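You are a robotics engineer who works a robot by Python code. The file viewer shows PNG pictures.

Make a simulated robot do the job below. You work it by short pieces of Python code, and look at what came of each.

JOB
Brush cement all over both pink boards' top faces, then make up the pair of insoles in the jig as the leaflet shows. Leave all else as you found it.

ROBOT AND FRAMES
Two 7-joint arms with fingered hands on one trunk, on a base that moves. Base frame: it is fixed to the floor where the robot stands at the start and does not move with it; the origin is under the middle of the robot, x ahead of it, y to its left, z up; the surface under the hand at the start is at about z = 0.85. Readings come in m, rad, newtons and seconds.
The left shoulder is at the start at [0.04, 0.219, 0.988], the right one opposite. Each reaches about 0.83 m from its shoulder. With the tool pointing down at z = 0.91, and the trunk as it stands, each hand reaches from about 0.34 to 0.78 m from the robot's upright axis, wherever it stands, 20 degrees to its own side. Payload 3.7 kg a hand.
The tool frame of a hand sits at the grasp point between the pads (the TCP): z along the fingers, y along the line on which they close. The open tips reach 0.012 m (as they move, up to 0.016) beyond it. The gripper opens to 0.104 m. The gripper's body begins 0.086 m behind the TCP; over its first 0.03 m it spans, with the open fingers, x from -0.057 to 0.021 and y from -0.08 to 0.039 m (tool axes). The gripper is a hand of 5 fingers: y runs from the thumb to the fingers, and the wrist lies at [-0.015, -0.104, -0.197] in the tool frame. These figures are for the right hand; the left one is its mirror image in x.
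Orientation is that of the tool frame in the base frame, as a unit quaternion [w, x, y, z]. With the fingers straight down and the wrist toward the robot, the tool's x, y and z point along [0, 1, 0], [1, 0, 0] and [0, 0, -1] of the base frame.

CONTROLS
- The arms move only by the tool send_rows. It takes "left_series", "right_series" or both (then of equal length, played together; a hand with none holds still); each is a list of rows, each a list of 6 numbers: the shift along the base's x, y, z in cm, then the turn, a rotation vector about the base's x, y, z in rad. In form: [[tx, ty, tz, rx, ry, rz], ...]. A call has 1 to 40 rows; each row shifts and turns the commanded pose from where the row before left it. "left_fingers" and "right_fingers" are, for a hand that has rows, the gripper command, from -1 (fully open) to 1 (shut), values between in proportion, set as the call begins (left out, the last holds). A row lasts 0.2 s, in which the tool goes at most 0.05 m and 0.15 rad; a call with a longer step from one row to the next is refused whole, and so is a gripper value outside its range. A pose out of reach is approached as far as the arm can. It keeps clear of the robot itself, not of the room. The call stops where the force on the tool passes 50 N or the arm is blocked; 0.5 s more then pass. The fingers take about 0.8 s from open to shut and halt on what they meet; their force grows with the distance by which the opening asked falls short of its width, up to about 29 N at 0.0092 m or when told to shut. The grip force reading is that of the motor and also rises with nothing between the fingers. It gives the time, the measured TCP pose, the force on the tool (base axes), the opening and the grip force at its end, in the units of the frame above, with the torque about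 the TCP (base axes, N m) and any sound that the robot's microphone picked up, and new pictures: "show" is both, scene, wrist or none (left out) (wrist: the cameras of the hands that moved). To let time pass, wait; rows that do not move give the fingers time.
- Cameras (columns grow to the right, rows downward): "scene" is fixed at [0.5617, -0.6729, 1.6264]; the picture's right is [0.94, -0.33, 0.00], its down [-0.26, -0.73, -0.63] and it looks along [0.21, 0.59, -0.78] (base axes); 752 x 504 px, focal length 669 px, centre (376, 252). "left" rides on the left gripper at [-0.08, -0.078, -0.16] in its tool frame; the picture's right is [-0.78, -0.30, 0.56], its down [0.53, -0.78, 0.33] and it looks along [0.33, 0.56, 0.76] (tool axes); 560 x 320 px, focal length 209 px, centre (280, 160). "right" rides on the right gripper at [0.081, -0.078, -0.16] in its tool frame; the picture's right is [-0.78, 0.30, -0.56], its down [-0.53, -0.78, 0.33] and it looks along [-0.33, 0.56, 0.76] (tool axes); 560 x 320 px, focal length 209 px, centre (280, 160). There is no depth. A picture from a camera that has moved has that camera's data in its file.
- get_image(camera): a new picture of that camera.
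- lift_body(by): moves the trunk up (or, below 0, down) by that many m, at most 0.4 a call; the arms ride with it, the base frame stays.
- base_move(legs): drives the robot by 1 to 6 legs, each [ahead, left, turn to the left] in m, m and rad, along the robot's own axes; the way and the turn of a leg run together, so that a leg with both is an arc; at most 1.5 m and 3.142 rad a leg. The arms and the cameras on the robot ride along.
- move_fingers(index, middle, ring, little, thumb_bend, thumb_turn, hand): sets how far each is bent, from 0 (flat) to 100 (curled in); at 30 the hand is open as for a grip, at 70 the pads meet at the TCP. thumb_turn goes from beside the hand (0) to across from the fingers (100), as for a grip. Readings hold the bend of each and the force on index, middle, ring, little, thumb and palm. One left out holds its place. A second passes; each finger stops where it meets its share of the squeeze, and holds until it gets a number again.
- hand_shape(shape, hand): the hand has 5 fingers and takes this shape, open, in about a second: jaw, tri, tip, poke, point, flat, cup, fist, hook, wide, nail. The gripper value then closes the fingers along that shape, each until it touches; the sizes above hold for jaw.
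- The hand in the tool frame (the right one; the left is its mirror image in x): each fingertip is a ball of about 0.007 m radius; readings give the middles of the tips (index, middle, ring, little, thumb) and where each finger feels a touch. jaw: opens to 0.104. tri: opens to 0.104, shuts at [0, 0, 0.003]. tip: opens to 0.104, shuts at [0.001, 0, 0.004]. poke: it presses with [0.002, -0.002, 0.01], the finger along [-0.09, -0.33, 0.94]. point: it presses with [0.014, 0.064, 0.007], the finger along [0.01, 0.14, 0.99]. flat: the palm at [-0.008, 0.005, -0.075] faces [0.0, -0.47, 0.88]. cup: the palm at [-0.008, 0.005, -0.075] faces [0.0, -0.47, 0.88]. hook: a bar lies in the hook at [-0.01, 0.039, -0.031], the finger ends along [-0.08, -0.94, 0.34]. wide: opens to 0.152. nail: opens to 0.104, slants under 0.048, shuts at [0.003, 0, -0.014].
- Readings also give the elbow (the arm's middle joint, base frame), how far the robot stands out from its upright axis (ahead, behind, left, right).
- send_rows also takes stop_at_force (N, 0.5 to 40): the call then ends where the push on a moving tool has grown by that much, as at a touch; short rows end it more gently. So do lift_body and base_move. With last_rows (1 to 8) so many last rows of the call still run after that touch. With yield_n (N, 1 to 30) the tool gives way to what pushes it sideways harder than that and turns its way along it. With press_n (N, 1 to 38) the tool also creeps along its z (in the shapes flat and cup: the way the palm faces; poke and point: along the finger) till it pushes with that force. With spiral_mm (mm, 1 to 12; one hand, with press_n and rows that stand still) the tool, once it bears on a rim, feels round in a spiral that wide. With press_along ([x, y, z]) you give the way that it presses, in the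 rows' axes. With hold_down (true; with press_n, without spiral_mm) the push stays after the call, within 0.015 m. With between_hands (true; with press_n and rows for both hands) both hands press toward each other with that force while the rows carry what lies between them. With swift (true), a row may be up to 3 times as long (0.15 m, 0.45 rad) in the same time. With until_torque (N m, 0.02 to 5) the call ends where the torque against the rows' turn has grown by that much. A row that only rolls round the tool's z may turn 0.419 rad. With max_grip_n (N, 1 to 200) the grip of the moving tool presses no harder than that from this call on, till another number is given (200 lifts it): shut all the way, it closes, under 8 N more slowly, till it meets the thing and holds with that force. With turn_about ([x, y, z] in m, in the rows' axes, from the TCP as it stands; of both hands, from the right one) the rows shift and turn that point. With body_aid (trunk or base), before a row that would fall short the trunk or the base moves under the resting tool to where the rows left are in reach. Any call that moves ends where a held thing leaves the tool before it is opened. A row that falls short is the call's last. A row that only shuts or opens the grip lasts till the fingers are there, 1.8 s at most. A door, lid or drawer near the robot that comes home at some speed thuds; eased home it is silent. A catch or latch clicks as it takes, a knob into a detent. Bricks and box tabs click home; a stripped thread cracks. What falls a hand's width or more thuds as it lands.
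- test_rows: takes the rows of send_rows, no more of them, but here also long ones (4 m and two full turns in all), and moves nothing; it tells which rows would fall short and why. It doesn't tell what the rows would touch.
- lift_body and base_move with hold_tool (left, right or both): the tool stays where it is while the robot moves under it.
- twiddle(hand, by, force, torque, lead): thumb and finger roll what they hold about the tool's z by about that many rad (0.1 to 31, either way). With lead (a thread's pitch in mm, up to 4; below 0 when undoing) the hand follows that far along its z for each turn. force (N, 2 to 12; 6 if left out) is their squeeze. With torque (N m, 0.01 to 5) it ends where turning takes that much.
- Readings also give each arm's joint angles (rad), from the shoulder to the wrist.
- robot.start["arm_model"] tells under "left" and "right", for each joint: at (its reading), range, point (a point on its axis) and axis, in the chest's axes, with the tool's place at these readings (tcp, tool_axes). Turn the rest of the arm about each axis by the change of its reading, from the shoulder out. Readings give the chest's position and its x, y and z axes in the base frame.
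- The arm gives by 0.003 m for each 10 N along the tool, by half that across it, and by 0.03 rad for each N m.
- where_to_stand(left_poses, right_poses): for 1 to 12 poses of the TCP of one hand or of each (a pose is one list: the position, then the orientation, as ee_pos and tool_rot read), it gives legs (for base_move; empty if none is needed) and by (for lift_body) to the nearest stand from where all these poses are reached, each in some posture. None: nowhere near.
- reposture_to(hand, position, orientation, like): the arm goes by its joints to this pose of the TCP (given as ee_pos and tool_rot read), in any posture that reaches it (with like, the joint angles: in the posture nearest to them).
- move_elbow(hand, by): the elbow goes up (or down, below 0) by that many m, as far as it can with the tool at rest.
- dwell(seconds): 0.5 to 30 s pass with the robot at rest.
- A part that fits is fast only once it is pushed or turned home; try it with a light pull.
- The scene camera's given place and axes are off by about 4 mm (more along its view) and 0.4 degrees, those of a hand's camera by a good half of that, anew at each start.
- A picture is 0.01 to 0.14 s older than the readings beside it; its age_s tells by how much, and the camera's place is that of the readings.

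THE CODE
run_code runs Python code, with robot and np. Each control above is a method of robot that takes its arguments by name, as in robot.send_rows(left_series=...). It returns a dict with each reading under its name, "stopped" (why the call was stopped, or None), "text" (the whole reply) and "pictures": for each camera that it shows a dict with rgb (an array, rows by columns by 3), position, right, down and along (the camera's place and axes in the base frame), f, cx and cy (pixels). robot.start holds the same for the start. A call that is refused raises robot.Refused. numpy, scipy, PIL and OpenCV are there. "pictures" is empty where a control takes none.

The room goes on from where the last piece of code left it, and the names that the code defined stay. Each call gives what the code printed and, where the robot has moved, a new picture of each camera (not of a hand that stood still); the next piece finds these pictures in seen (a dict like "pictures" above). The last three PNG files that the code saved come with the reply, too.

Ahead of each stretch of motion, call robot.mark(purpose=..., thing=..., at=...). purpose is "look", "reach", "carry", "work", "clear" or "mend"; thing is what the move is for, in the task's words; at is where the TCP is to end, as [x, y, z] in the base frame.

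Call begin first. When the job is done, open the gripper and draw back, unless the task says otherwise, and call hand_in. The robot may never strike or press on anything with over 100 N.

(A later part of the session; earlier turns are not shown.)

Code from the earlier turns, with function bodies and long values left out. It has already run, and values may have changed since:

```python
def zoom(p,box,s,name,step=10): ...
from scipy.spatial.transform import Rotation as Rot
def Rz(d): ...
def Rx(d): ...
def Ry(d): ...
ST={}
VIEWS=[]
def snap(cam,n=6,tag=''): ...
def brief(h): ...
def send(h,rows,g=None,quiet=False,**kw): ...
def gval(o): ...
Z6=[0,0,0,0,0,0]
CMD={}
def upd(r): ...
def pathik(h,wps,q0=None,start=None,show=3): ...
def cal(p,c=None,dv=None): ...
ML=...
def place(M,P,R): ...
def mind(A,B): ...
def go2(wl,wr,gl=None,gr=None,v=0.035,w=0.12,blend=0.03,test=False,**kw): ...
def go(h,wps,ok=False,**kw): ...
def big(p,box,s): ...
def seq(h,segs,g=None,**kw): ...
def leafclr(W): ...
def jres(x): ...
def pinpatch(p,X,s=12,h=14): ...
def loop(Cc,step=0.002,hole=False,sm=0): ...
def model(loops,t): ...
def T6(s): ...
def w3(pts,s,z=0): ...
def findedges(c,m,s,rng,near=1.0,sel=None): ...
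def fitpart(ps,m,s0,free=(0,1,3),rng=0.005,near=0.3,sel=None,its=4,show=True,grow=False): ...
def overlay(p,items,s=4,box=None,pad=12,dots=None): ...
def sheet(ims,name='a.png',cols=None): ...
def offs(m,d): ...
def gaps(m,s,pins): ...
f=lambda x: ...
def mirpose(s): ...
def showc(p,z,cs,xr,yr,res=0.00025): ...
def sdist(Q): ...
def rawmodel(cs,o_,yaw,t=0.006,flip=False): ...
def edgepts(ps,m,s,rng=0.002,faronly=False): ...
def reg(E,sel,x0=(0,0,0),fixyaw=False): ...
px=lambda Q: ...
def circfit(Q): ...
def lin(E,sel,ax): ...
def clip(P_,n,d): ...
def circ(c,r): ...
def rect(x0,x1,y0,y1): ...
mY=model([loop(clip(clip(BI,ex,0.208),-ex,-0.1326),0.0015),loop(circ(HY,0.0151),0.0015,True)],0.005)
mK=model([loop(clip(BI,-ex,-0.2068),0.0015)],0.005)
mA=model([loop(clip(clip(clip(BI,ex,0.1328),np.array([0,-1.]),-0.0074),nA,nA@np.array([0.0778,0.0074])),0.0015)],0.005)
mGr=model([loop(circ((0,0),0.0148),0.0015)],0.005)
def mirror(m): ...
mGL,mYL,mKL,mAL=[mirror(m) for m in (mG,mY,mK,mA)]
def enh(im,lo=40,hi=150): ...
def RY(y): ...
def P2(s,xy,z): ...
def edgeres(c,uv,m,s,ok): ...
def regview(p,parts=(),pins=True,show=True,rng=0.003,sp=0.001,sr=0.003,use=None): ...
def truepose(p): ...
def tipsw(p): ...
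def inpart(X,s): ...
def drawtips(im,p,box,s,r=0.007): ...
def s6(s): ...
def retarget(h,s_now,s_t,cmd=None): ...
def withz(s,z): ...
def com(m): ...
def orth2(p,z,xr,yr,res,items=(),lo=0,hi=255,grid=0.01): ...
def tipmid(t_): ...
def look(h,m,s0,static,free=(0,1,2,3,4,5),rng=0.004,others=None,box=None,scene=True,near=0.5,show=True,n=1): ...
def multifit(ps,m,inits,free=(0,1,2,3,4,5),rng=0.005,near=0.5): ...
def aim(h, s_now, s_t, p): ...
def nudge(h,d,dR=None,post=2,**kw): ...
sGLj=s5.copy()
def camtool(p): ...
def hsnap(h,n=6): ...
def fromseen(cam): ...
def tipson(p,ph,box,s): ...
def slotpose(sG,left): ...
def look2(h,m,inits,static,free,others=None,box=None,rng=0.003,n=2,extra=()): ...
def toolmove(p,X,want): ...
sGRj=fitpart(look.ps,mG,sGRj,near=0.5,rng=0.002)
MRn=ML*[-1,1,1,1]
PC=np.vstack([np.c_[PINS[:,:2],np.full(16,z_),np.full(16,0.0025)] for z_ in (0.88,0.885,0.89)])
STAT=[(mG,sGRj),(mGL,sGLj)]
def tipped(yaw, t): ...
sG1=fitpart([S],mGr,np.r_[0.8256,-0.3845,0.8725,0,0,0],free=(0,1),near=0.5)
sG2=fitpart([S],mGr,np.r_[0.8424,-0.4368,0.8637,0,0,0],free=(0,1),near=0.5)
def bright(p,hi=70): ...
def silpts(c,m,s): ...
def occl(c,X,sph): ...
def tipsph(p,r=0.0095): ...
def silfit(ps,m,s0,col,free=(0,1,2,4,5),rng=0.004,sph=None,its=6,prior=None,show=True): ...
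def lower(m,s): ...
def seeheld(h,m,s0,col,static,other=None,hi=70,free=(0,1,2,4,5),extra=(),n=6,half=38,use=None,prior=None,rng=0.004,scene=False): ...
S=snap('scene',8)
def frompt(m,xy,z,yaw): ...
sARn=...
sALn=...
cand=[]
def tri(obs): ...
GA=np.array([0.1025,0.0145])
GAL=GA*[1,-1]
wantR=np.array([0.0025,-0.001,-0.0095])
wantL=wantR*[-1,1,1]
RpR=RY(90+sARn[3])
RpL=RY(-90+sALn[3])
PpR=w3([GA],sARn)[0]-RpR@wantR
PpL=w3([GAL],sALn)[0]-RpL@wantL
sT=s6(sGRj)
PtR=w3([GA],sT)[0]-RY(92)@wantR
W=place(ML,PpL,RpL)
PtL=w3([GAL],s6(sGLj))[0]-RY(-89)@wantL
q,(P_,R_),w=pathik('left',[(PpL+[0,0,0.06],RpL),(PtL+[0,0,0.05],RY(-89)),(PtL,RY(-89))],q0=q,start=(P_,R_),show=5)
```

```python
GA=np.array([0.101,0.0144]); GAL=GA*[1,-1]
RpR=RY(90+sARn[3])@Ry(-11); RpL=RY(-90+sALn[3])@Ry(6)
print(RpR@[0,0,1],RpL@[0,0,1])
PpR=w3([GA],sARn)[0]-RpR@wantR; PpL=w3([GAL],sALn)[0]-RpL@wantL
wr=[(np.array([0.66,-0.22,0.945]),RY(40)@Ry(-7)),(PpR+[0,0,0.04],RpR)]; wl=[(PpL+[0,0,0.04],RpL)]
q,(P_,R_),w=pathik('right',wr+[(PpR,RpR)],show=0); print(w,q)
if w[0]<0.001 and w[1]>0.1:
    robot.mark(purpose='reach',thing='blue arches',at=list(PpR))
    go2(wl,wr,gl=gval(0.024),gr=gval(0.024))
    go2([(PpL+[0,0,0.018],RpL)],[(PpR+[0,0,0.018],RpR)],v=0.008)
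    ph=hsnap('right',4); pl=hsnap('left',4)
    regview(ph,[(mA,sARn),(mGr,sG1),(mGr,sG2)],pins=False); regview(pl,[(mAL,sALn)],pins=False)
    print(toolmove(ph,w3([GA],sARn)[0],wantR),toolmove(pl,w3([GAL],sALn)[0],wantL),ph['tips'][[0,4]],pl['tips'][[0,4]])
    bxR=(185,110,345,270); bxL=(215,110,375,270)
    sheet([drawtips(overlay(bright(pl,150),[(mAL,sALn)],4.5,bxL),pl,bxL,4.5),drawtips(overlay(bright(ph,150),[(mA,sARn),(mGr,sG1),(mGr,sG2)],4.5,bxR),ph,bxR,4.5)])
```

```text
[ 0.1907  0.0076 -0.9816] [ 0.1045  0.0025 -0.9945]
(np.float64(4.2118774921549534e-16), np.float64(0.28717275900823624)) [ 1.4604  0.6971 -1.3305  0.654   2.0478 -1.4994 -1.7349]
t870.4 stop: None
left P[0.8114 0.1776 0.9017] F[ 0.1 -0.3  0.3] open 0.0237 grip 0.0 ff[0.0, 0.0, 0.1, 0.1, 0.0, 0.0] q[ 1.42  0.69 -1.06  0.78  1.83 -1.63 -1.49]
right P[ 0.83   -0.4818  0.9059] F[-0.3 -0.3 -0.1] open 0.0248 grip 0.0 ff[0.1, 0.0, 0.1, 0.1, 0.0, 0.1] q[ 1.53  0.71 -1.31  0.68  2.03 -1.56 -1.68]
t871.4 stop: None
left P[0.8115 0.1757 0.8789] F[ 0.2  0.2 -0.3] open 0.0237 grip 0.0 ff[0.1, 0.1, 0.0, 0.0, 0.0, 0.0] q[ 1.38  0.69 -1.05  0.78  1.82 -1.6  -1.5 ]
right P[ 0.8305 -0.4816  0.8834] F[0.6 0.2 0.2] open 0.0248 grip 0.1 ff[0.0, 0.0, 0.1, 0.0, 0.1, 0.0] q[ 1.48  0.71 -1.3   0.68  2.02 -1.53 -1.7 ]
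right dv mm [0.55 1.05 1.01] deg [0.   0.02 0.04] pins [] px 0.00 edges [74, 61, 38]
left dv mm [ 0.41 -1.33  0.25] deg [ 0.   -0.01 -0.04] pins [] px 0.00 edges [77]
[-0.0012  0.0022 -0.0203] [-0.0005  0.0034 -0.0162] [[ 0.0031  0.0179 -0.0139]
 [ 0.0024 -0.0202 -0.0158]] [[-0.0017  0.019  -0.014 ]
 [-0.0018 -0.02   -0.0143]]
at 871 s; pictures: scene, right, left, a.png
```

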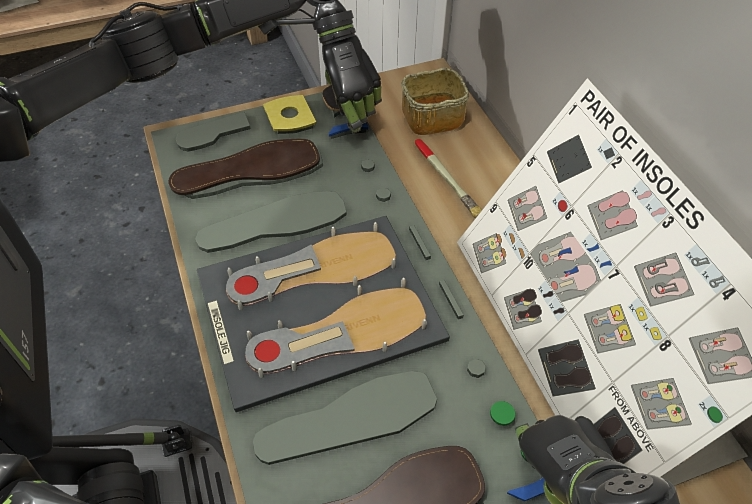

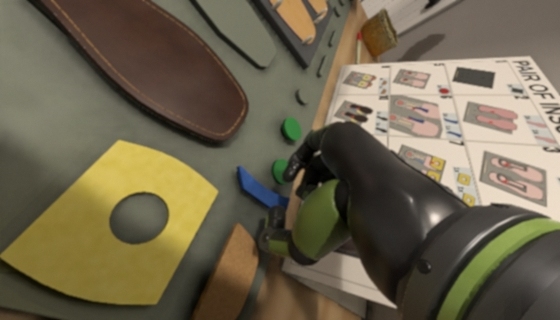

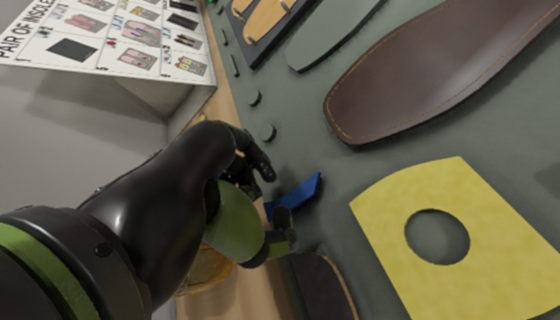

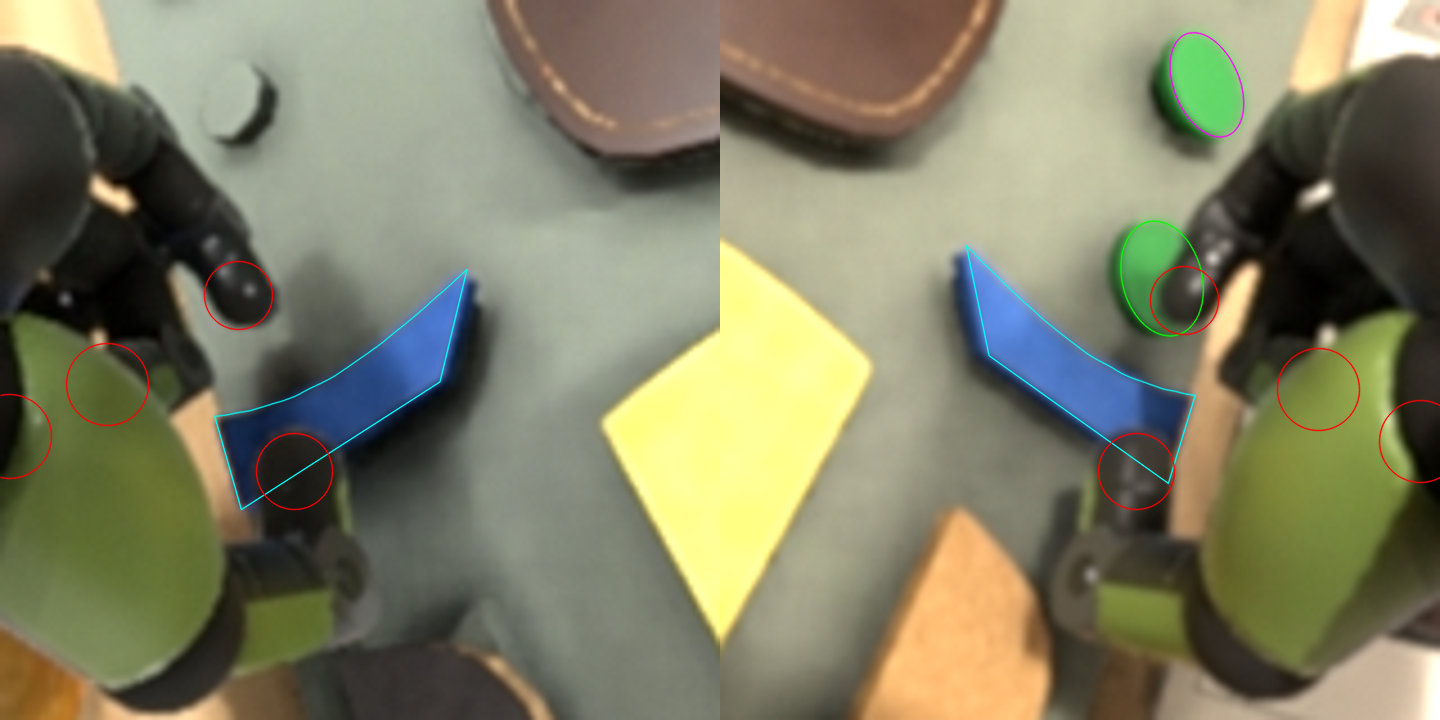

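```python
VR1,VL1=ph,pl
dR_=toolmove(ph,w3([GA],sARn)[0],wantR); dL_=toolmove(pl,w3([GAL],sALn)[0],wantL)
(Pl,Rl),(Pr,Rr)=CMD['left'],CMD['right']
r=go2([(Pl+dL_*[1,1,0.5],Rl),(Pl+dL_,Rl)],[(Pr+dR_*[1,1,0.5],Rr),(Pr+dR_,Rr)],v=0.004,blend=0.004,stop_at_force=3)
ph=hsnap('right',4); pl=hsnap('left',4)
regview(ph,[(mA,sARn),(mGr,sG1),(mGr,sG2)],pins=False); regview(pl,[(mAL,sALn)],pins=False)
print(toolmove(ph,w3([GA],sARn)[0],wantR),toolmove(pl,w3([GAL],sALn)[0],wantL),truepose(ph)[0],truepose(pl)[0])
sheet([drawtips(overlay(bright(pl,150),[(mAL,sALn)],4.5,bxL),pl,bxL,4.5),drawtips(overlay(bright(ph,150),[(mA,sARn),(mGr,sG1),(mGr,sG2)],4.5,bxR),ph,bxR,4.5)])
```

```text
t873.2 stop: None
left P[0.8106 0.1807 0.8628] F[-0.4 -0.5 -0.1] open 0.0237 grip 0.0 ff[0.1, 0.1, 0.0, 0.1, 0.1, 0.0] q[ 1.35  0.7  -1.04  0.77  1.82 -1.59 -1.54]
right P[ 0.8295 -0.4791  0.8608] F[-0.2  0.7 -0.8] open 0.0248 grip 0.0 ff[0.0, 0.0, 0.1, 0.0, 0.1, 0.1] q[ 1.44  0.72 -1.29  0.71  2.02 -1.49 -1.71]
right dv mm [-0.46  1.21  0.8 ] deg [0.01 0.02 0.05] pins [] px 0.00 edges [63, 47, 7]
left dv mm [ 0.35 -1.02  0.42] deg [ 0.01  0.   -0.01] pins [] px 0.00 edges [70]
[0.0006 0.0003 0.0004] [-0.0007 -0.0013 -0.0004] [ 0.8295 -0.4793  0.8633] [0.8113 0.1789 0.8637]
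at 873 s; pictures: scene, right, left, a.png
```

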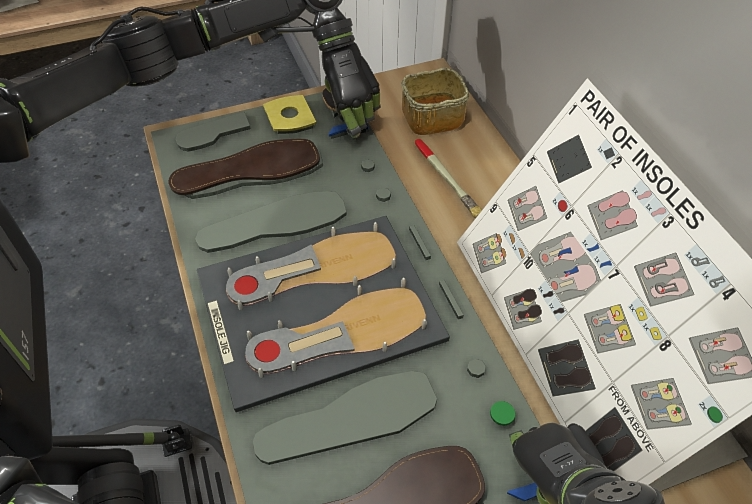

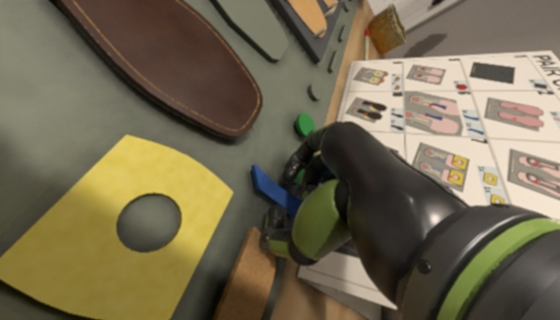

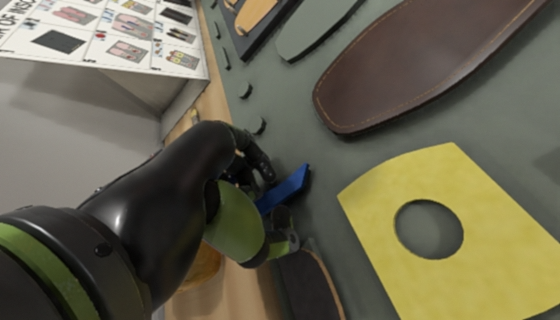

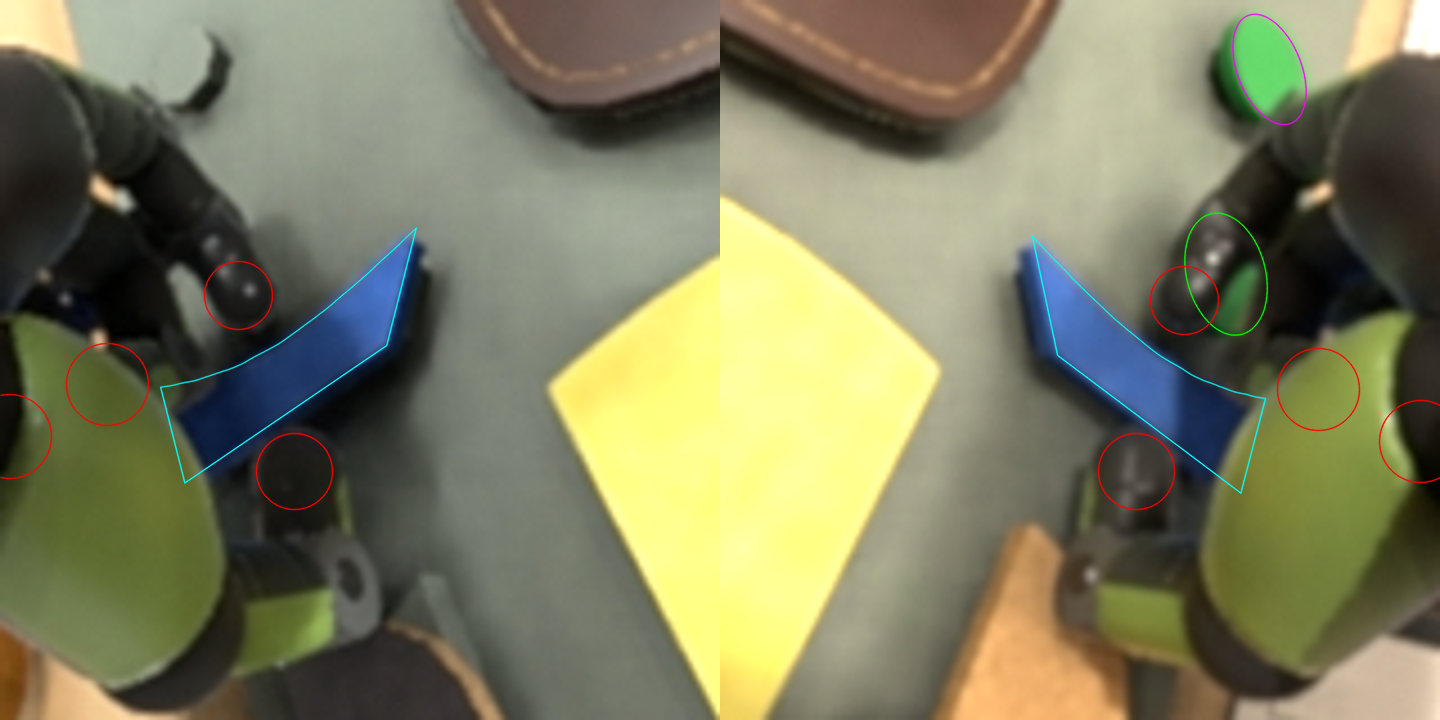

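```python
VR2,VL2=ph,pl
r=upd(robot.send_rows(left_series=[Z6]*3,right_series=[Z6]*3,left_fingers=1.0,right_fingers=1.0,max_grip_n=5))
print(brief('left'));print(brief('right'))
if min(ST['left_opening'],ST['right_opening'])>0.005:
    robot.mark(purpose='carry',thing='blue arches',at=[0.648,-0.195,0.875])
    (Pl,Rl),(Pr,Rr)=CMD['left'],CMD['right']
    r=go2([(Pl+[0,0,0.025],Rl)],[(Pr+[0,0,0.025],Rr)],v=0.008)
ph=hsnap('right',4); pl=hsnap('left',4); S_=snap('scene',4)
up=np.r_[0,0,0.025,0,0,0]
a=multifit([ph,S_],mA,[sARn+up],rng=0.004); b=multifit([pl,S_],mAL,[sALn+up],rng=0.004)
sheet([drawtips(overlay(bright(pl,150),[(mAL,b)],4.5,bxL),pl,bxL,4.5),drawtips(overlay(bright(ph,150),[(mA,a)],4.5,bxR),ph,bxR,4.5)])
print(inpart(tipsw(ph)[[0,4]],a),inpart(tipsw(pl)[[0,4]],b))
```

```text
left P[0.8105 0.1805 0.8633] F[0.  0.2 0.4] open 0.0078 grip 4.1 ff[5.8, 0.0, 0.1, 0.0, 5.8, 0.0] q[ 1.35  0.69 -1.04  0.77  1.82 -1.59 -1.54]
right P[ 0.8285 -0.4799  0.862 ] F[-0.2 -0.7  0.7] open 0.0001 grip 4.7 ff[4.4, 0.0, 0.0, 0.0, 5.3, 0.0] q[ 1.44  0.72 -1.29  0.71  2.02 -1.5  -1.71]
score 0 [ 0.7256 -0.4986  0.8975  2.2733  0.      0.    ]
score 0 [0.7058 0.1905 0.8975 1.3478 0.     0.    ]
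[[ 0.0976  0.0188 -0.0216]
 [ 0.0972  0.0011 -0.0195]] [[ 0.1006 -0.0229 -0.0208]
 [ 0.1002  0.001  -0.0183]]
at 876 s; pictures: scene, right, left, a.png
```

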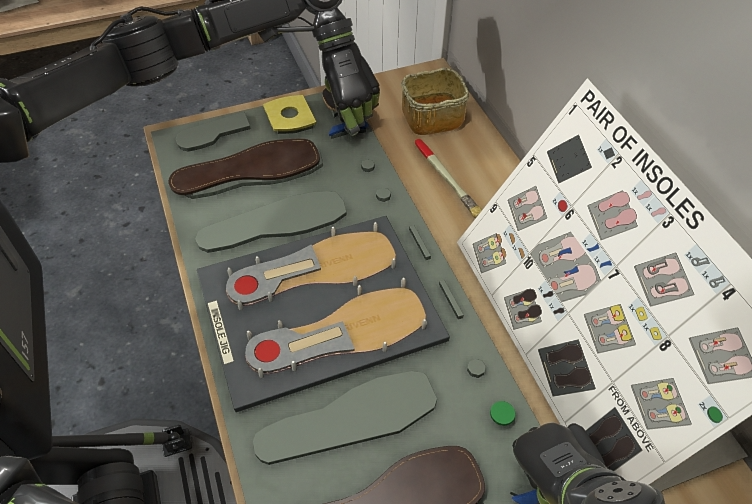

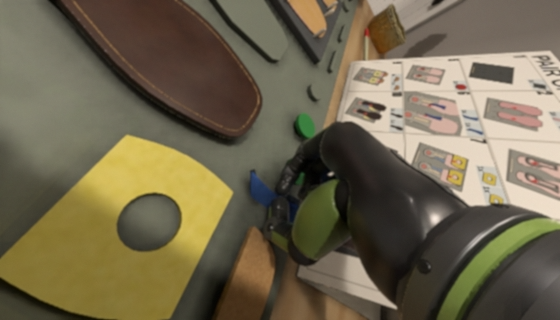

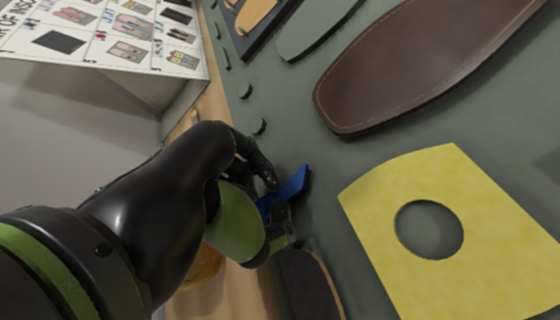

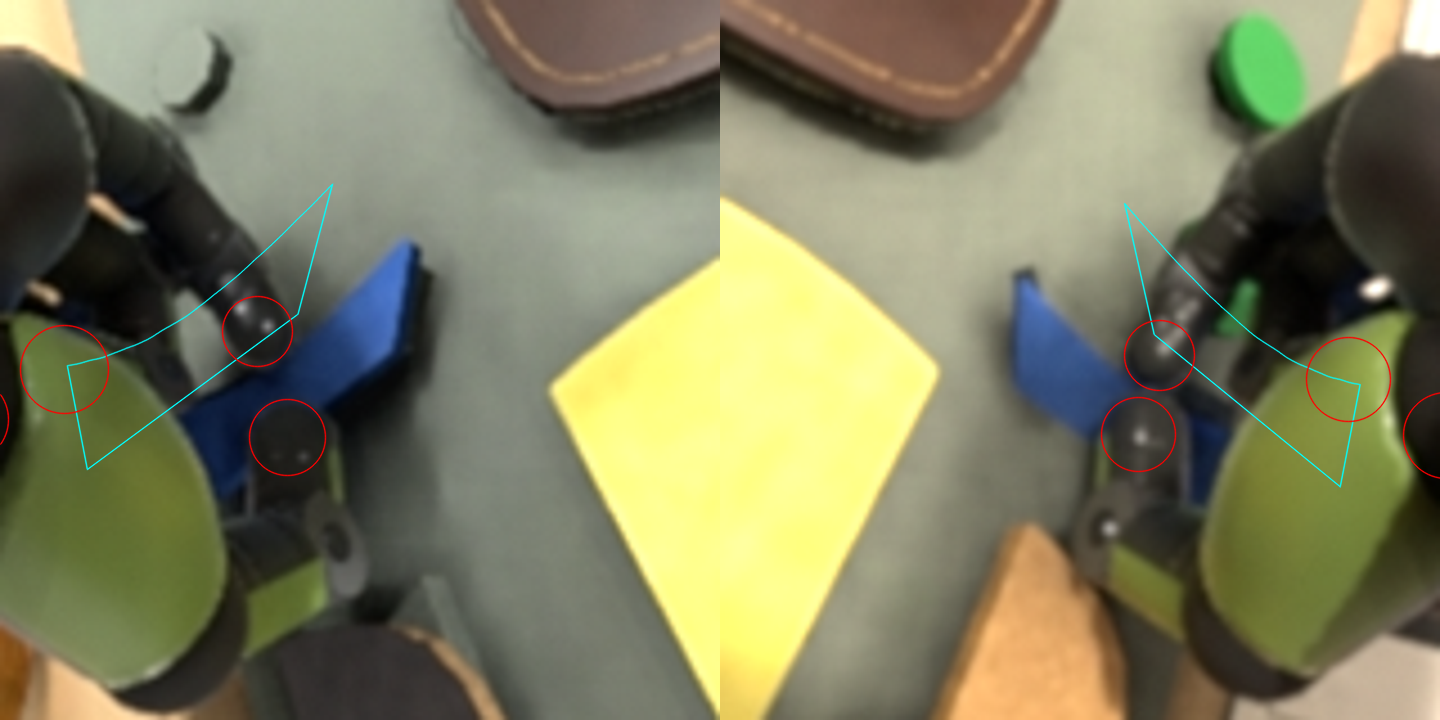

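```python
print(ph['tips'][[0,4]],pl['tips'][[0,4]])
ph['dv']=VR2['dv']; pl['dv']=VL2['dv']; S_=snap('scene',8)
regview(ph,[(mGr,sG1)],pins=False)
phb,plb=bright(ph,150),bright(pl,150)
def about(s,xy,dR,dP=(0,0,0)):
    P_,R_=T6(s6(s)); X=P_+R_@np.r_[xy,0]; R2=R_@dR; P2_=X+np.array(dP)-R2@np.r_[xy,0]
    y,p,r_=Rot.from_matrix(R2).as_euler('ZYX',degrees=True); return np.r_[P2_,y,p,r_]
for rl in (0,15,30):
    a=silfit([phb,S_],mA,about(sARn,GA,Rx(rl),(0,-0.006,-0.002)),'blue',free=(0,1,2,3,4,5),sph=tipsph(ph),rng=0.004,its=8); print('  c',w3([GA],a))
Ea=silfit.E
for rl in (0,-15):
    b=silfit([plb,S_],mAL,about(sALn,GAL,Rx(rl),(0,0.003,0)),'blue',free=(0,1,2,3,4,5),sph=tipsph(pl),rng=0.004,its=8); print('  c',w3([GAL],b))
Eb=silfit.E
b1=(240,150,330,240); b2=(235,150,325,240)
sheet([overlay(plb,[(mAL,b),(mAL,lower(mAL,b))],7,b1,dots=Eb[0][1]),overlay(phb,[(mA,a),(mA,lower(mA,a))],7,b2,dots=Ea[0][1]),overlay(S_,[(mAL,b)],10,(318,105,381,150)),overlay(S_,[(mA,a)],10,(495,459,558,504))],cols=2)
```

```text
[[ 0.0041  0.0043 -0.0131]
 [ 0.0041 -0.0134 -0.0152]] [[-0.003   0.0096 -0.0134]
 [-0.0032 -0.0143 -0.0158]]
right dv mm [-0.39  0.77 -0.02] deg [-0.01 -0.    0.02] pins [] px 0.00 edges [58]
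sil [ 0.7271 -0.5077  0.8771  3.9998  6.8643 10.8932] res 0.20 mm n [65, 29]
  c [[ 0.8265 -0.4866  0.8677]]
sil [ 0.7272 -0.5077  0.8767  4.0369  6.7896 11.5109] res 0.20 mm n [65, 29]
  c [[ 0.8266 -0.4866  0.8676]]
sil [ 0.7273 -0.5078  0.877   4.0903  6.8875 11.1138] res 0.20 mm n [65, 29]
  c [[ 0.8266 -0.4866  0.8676]]
sil [ 0.7086  0.19    0.8797  3.0683  4.7064 -0.9019] res 0.51 mm n [69, 60]
  c [[0.8099 0.181  0.8716]]
sil [ 0.7073  0.1879  0.8738  4.603   1.678  -6.7256] res 0.41 mm n [61, 54]
  c [[0.8091 0.1817 0.8726]]
at 876 s; pictures: a.png
```

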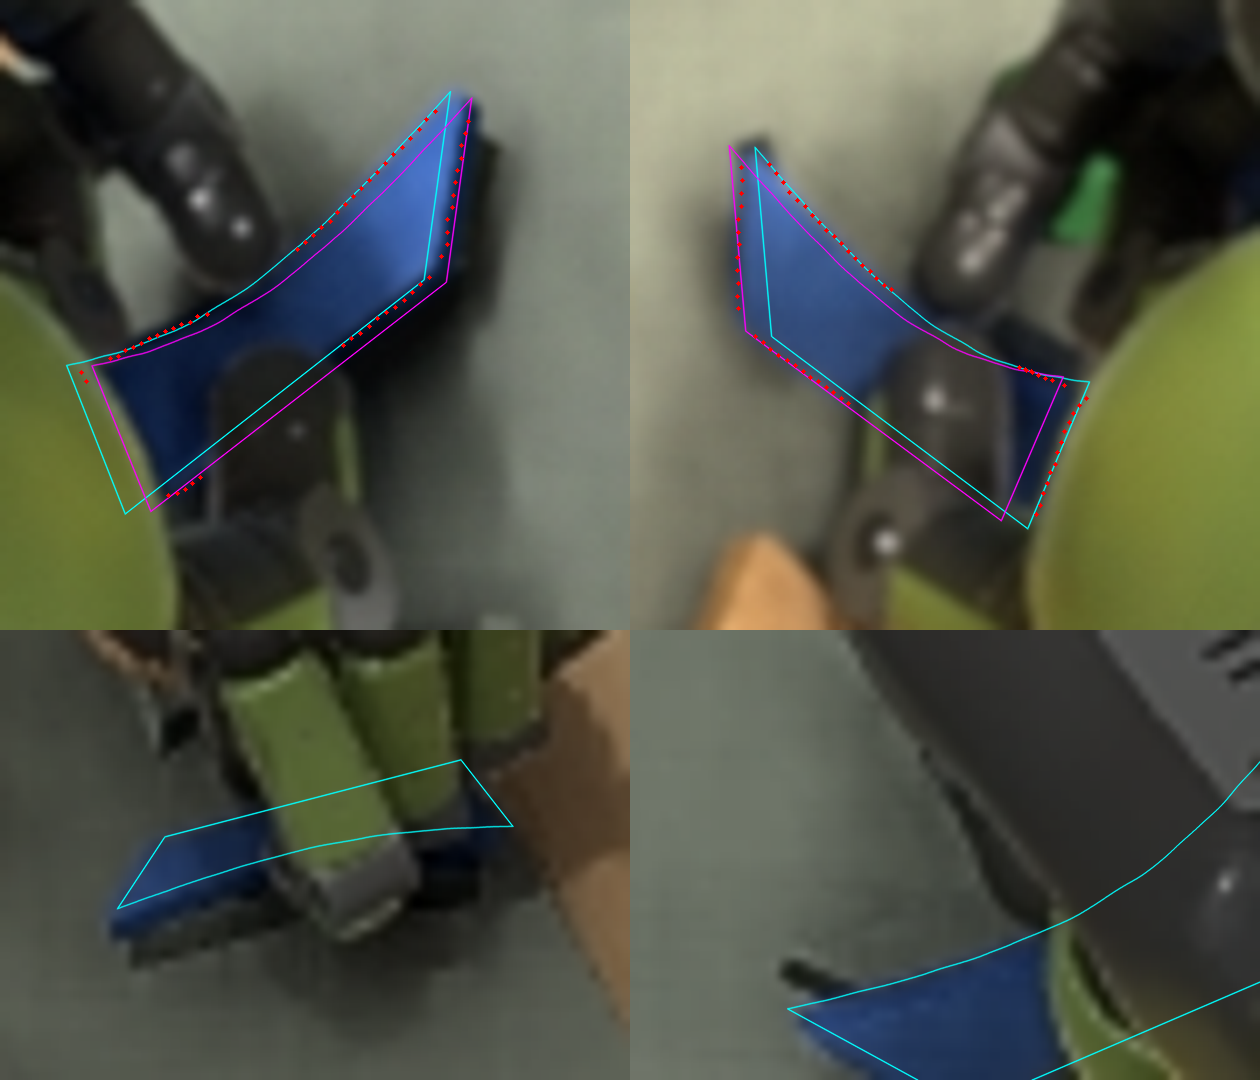

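```python
robot.mark(purpose='mend',thing='blue arch',at=list(CMD['right'][0]+[0,-0.005,0.005]))
(Pl,Rl),(Pr,Rr)=CMD['left'],CMD['right']
r=send('right',[[0,-0.1,0.25,0,0,0],[0,-0.3,0.25,0,0,0],Z6,Z6],gval(0.03),max_grip_n=200); CMD['right']=(Pr+[0,-0.004,0.005],Rr)
robot.mark(purpose='carry',thing='blue arch',at=[0.648,-0.116,0.875])
r=go('left',[(Pl+[0,0,0.025],Rl)],v=0.008)
ph=hsnap('right',6); pl=hsnap('left',6); S_=snap('scene',8)
regview(ph,[(mGr,sG1)],pins=False); phb,plb=bright(ph,150),bright(pl,150)
a=silfit([phb,S_],mA,a,'blue',free=(0,1,2,3,4,5),sph=tipsph(ph),rng=0.004,its=8); print('  c',w3([GA],a)); Ea=silfit.E
b=silfit([plb,S_],mAL,about(sALn,GAL,Rx(-4),(0,0.004,0.025)),'blue',free=(0,1,2,3,4,5),sph=tipsph(pl),rng=0.004,its=8); print('  c',w3([GAL],b)); Eb=silfit.E
sheet([overlay(plb,[(mAL,b),(mAL,lower(mAL,b))],7,b1,dots=Eb[0][1]),overlay(phb,[(mA,a),(mA,lower(mA,a))],7,b2,dots=Ea[0][1]),overlay(S_,[(mAL,b)],10,(318,95,381,150)),overlay(S_,[(mA,a)],10,(495,459,558,504))],cols=2)
```

```text
t877.0 stop: None right P[ 0.8302 -0.4839  0.8692] F[-0.4 -0.1 -0.5] open 0.0301 grip 0.1 ff[0.0, 0.0, 0.0, 0.0, 0.1, 0.0] q[ 1.45  0.71 -1.29  0.68  2.01 -1.52 -1.72]
t878.6 stop: None left P[0.8105 0.1799 0.8888] F[0.5 0.1 0.7] open 0.0074 grip 4.4 ff[5.8, 0.0, 0.0, 0.0, 5.6, 0.0] q[ 1.39  0.7  -1.03  0.78  1.81 -1.62 -1.5 ]
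right dv mm [ 0.22 -0.05  1.58] deg [ 0.02  0.   -0.01] pins [] px 0.00 edges [60]
sil [ 0.7274 -0.5043  0.8649  1.5445  0.7416 22.155 ] res 0.22 mm n [88, 36]
  c [[ 0.8281 -0.4882  0.869 ]]
sil [0.7071 0.1953 0.8995 1.3217 1.7366 0.154 ] res 0.41 mm n [68, 62]
  c [[0.8084 0.1832 0.8964]]
at 879 s; pictures: scene, right, left, a.png
```

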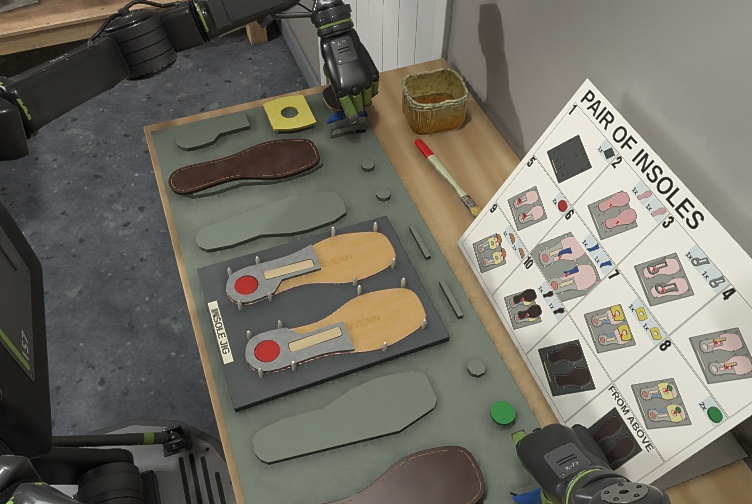

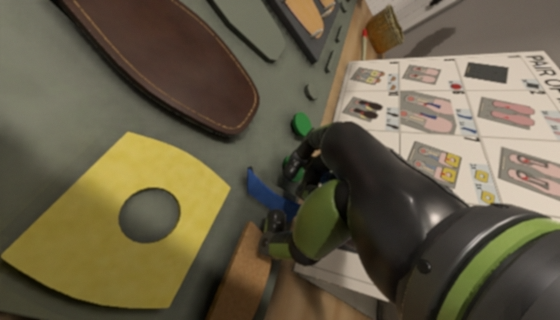

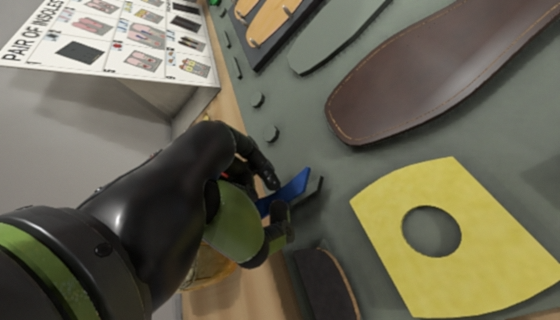

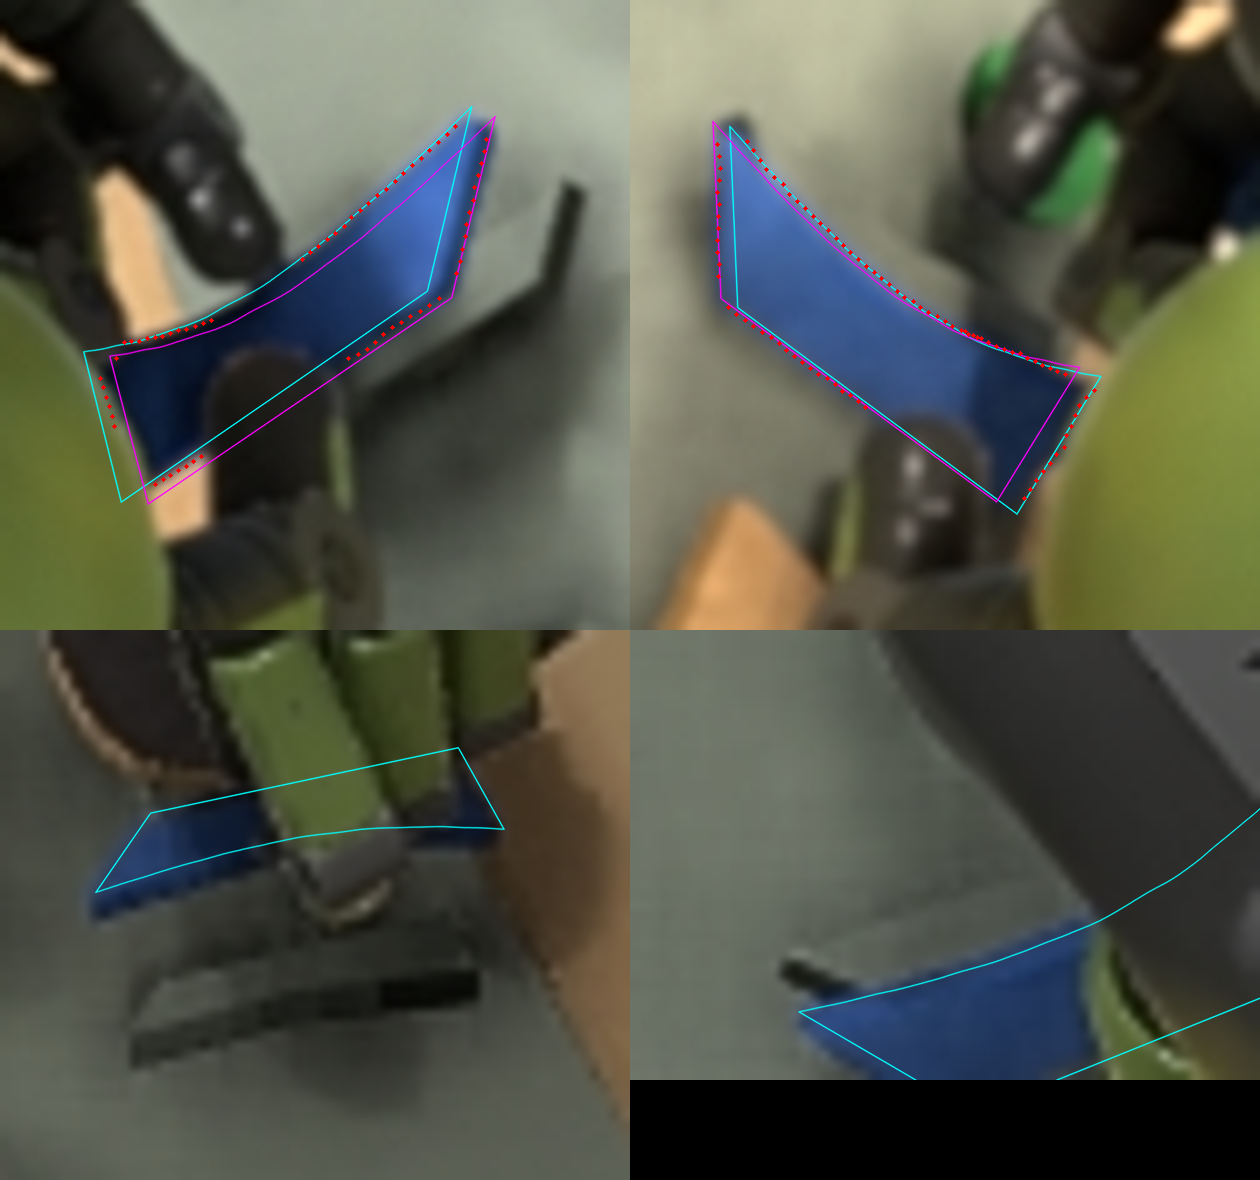

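```python
VR3,SS3=ph,S_; aL=a.copy(); bH=b.copy()
for p_ in (VR1,VR2):
    regview(p_,[(mGr,sG1),(mGr,sG2)],pins=False)
    x=fitpart([p_,S],mA,sARn,free=(0,1,2,3),near=0.3); print(w3([GA],x))
sYR=multifit([VR1,VR2,VR3],mY,[np.r_[0.749-0.1719+dx,-0.547+0.0023+dy,0.8725,yw,0,0] for dx in(-0.003,0.003) for dy in (-0.003,0.003) for yw in (0,)],free=(0,1,2,3),rng=0.006,near=0.2)
print(com(mK),mK['polys'][0].min(0),mK['polys'][0].max(0))
sKR=multifit([VR1,VR2,VR3],mK,[frompt(mK,(0.828+dx,-0.555+dy),0.8725,0) for dx in(-0.004,0,0.004) for dy in (-0.004,0,0.004)],free=(0,1,2,3),rng=0.005,near=0.2)
sheet([orth2(VR1,0.8725,(0.69,0.89),(-0.61,-0.41),0.0003,[(mY,sYR),(mK,sKR),(mA,sARn)],0,180),orth2(VR3,0.8675,(0.69,0.89),(-0.61,-0.41),0.0003,[(mY,sYR),(mK,sKR),(mA,aL)],0,180)])
```

```text
right dv mm [0.32 0.89 1.14] deg [0.01 0.   0.  ] pins [] px 0.00 edges [61, 37]
pose [ 0.7255 -0.4986  0.8726  2.2653  0.      0.    ] res 0.12 mm n [73, 103] 
[[ 0.8259 -0.4802  0.8726]]
right dv mm [-0.79  0.85  1.02] deg [0.03 0.   0.03] pins [] px 0.00 edges [47, 6]
pose [ 0.7257 -0.4985  0.8722  2.2886  0.      0.    ] res 0.13 mm n [63, 103] 
[[ 0.826  -0.4801  0.8722]]
score 454 [ 0.5774 -0.5492  0.8717  1.9751  0.      0.    ]
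(array([ 0.2232, -0.0005]), 23.70969925488573) [ 0.2068 -0.0405] [0.2435 0.0385]
score 132 [ 0.6027 -0.5517  0.8749 -0.8713  0.      0.    ]
at 879 s; pictures: a.png
```

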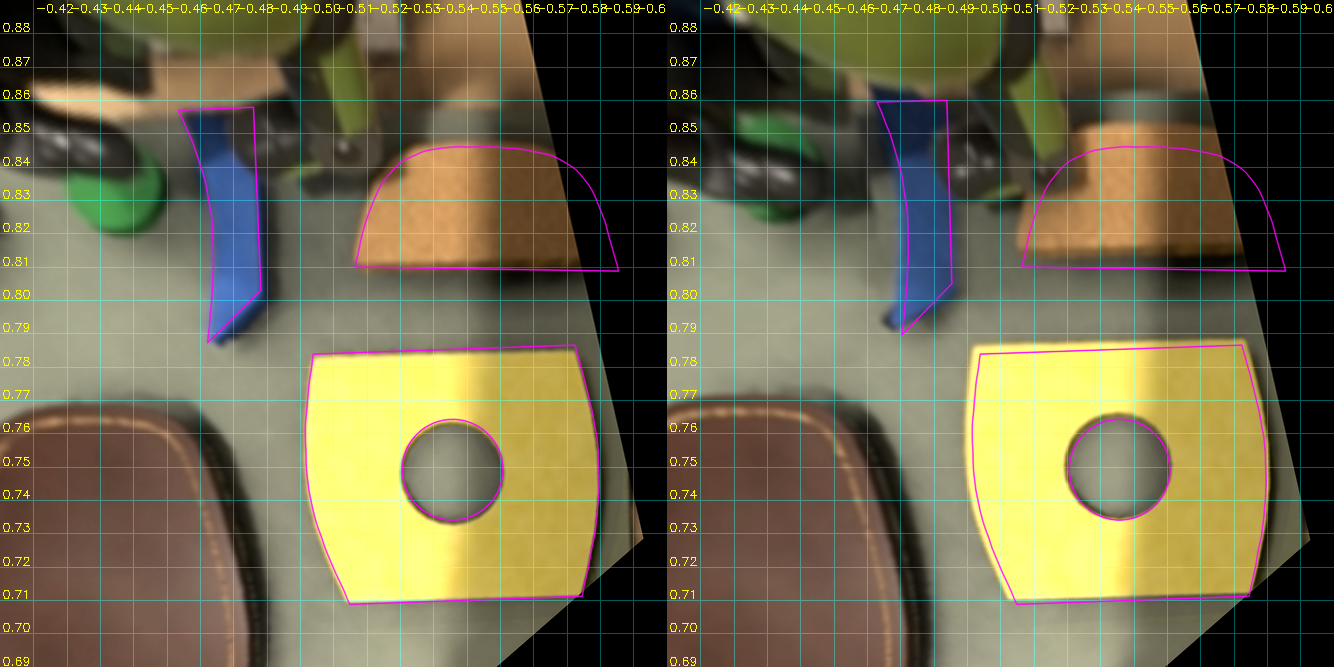

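```python
regview(VR3,[(mGr,sG1),(mY,sYR)],pins=False); V3b=bright(VR3,150)
for rl in (22,28,34,40,46):
    z0=0.8587+0.005*np.cos(np.radians(rl))-0.0074*np.sin(np.radians(rl))
    x=silfit([V3b,SS3],mA,np.r_[0.7274,-0.5025,z0,1.5,0,rl],'blue',free=(0,1,3),sph=tipsph(VR3),rng=0.004,its=8)
x=silfit([V3b,SS3],mA,np.r_[0.7274,-0.5025,0.8587,1.5,0,34],'blue',free=(0,1,2,3,4,5),sph=tipsph(VR3),rng=0.003,its=8)
for sx in (aL,x): print(np.round(w3([[0.0778,0.0074],[0.1328,0.0074],[0.0653,0.0236],[0.1328,0.03],[0.09,0.0212]],sx,-0.005),4))
sheet([overlay(V3b,[(mA,x),(mA,lower(mA,x))],8,(240,158,310,228)),big(V3b,(240,158,310,228),8),overlay(bright(SS3,150),[(mA,x),(mA,lower(mA,x))],12,(498,479,548,504)),overlay(bright(SS3,150),[(mA,aL),(mA,lower(mA,aL))],12,(498,479,548,504))],cols=2)
```

```text
right dv mm [-0.36 -0.09  1.78] deg [-0.05 -0.07 -0.12] pins [] px 0.00 edges [61, 249]
sil [ 0.7301 -0.5044  0.8606  2.5041  0.     22.    ] res 0.41 mm n [87, 37]
sil [ 0.729  -0.5037  0.8596  2.1     0.     28.    ] res 0.43 mm n [88, 37]
sil [ 0.7283 -0.5028  0.8587  1.7771  0.     34.    ] res 0.40 mm n [87, 36]
sil [ 0.7276 -0.5016  0.8578  1.3921  0.     40.    ] res 0.27 mm n [87, 34]
sil [ 0.7269 -0.5005  0.8569  1.1299  0.     46.    ] res 0.21 mm n [88, 34]
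sil [ 0.7252 -0.502   0.8623  0.5184  0.434  36.1238] res 0.17 mm n [88, 35]
[[ 0.8049 -0.4934  0.862 ]
 [ 0.8599 -0.4919  0.8613]
 [ 0.7921 -0.4788  0.8683]
 [ 0.8594 -0.471   0.8698]
 [ 0.8168 -0.4803  0.8671]]
[[ 0.8029 -0.4923  0.8621]
 [ 0.8579 -0.4919  0.8617]
 [ 0.7904 -0.4794  0.8717]
 [ 0.8578 -0.4736  0.875 ]
 [ 0.8151 -0.4811  0.8701]]
at 879 s; pictures: a.png
```

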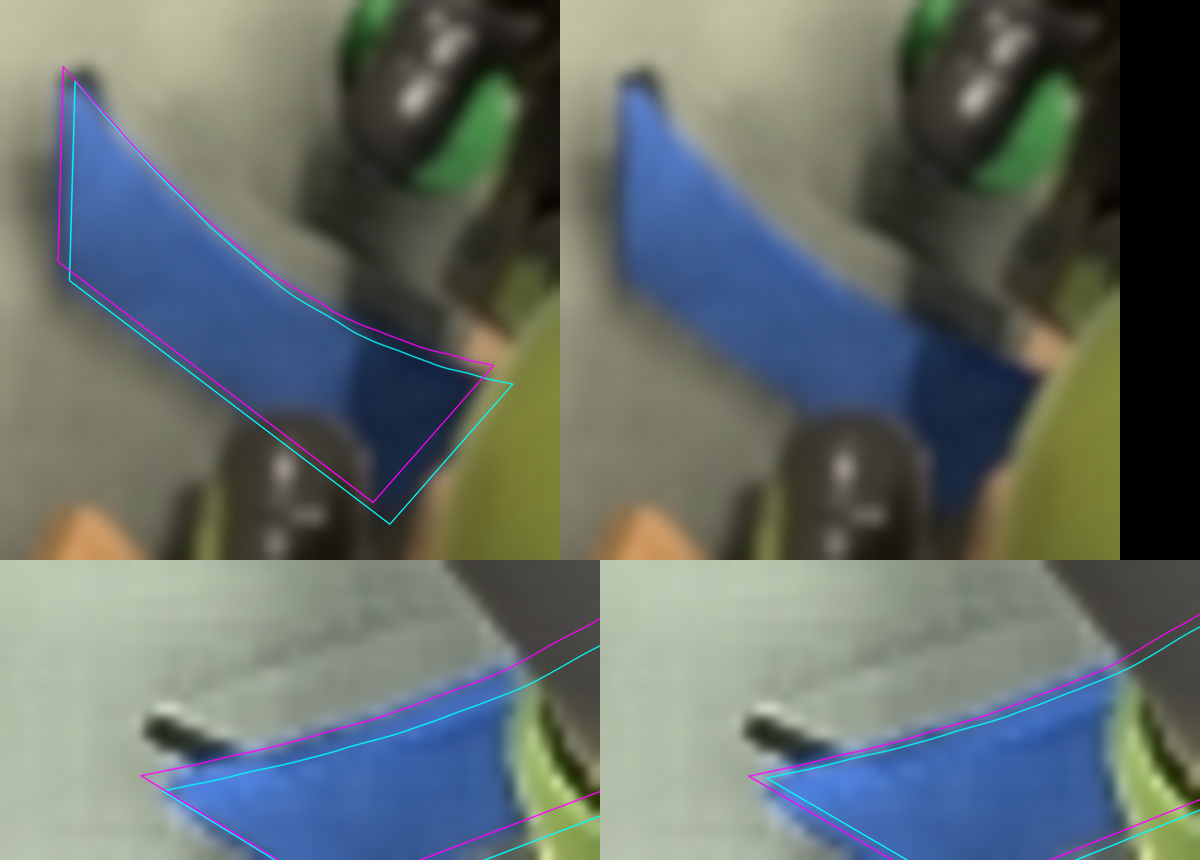

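```python
aLean=np.r_[0.7272,-0.501,0.8573,1.25,0,43]
tL=s6(sGLj).copy(); tL[:2]+=Rz(tL[3])[:2,:2]@[0.001,-0.001]
sn=bH.copy(); sn=about(sn,GAL,Ry(-bH[4]*0.5))
Pq,Rq=retarget('left',sn,withz(tL,0.8808+0.012))
print(Pq,Rq,mind(place(ML,Pq-[0,0,0.01],Rq),PC))
robot.mark(purpose='carry',thing='blue arch',at=list(Pq-[0,0,0.01]))
Pl,Rl=CMD['left']
r=seq('left',[([(Pl+[-0.02,-0.03,0.03],Rl),(Pq+[0.01,0.02,0.035],Rq),(Pq+[0,0,0.015],Rq)],dict(v=0.035)),([(Pq,Rq)],dict(v=0.006))])
STAT2=STAT
s6L=seeheld('left',mAL,withz(tL,0.8928),'blue',STAT,hi=150,free=(0,1,2,3,4,5),extra=[(mGL,sGLj)],scene=True)
print(w3([GAL],s6L),w3([GAL],tL))
```

```text
[ 0.6475 -0.1185  0.8866] [[ 0.9927  0.0149  0.1196]
 [ 0.0151 -0.9999 -0.0009]
 [ 0.1196  0.0027 -0.9928]] 0.017310798716241027
t882.7 stop: None left P[ 0.6484 -0.1197  0.8855] F[ 0.3 -0.5 -0.9] open 0.0074 grip 4.6 ff[5.7, 0.0, 0.0, 0.0, 5.7, 0.0] q[ 1.32  0.62 -1.22  1.9   1.56 -1.18 -0.39]
left dv mm [ 0.27 -0.54  0.26] deg [0.38 0.03 0.04] pins [1, 2, 3, 6, 7, 10, 11, 14, 15] px 0.20 edges [340, 322]
sil [ 0.5458 -0.1016  0.8915 -0.4392 -0.4158 -7.0137] res 0.24 mm n [49, 42]
tcp [ 0.649  -0.1202  0.8851]
[[ 0.6467 -0.1167  0.894 ]] [[ 0.6457 -0.1161  0.8808]]
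at 883 s; pictures: scene, left, a.png
```

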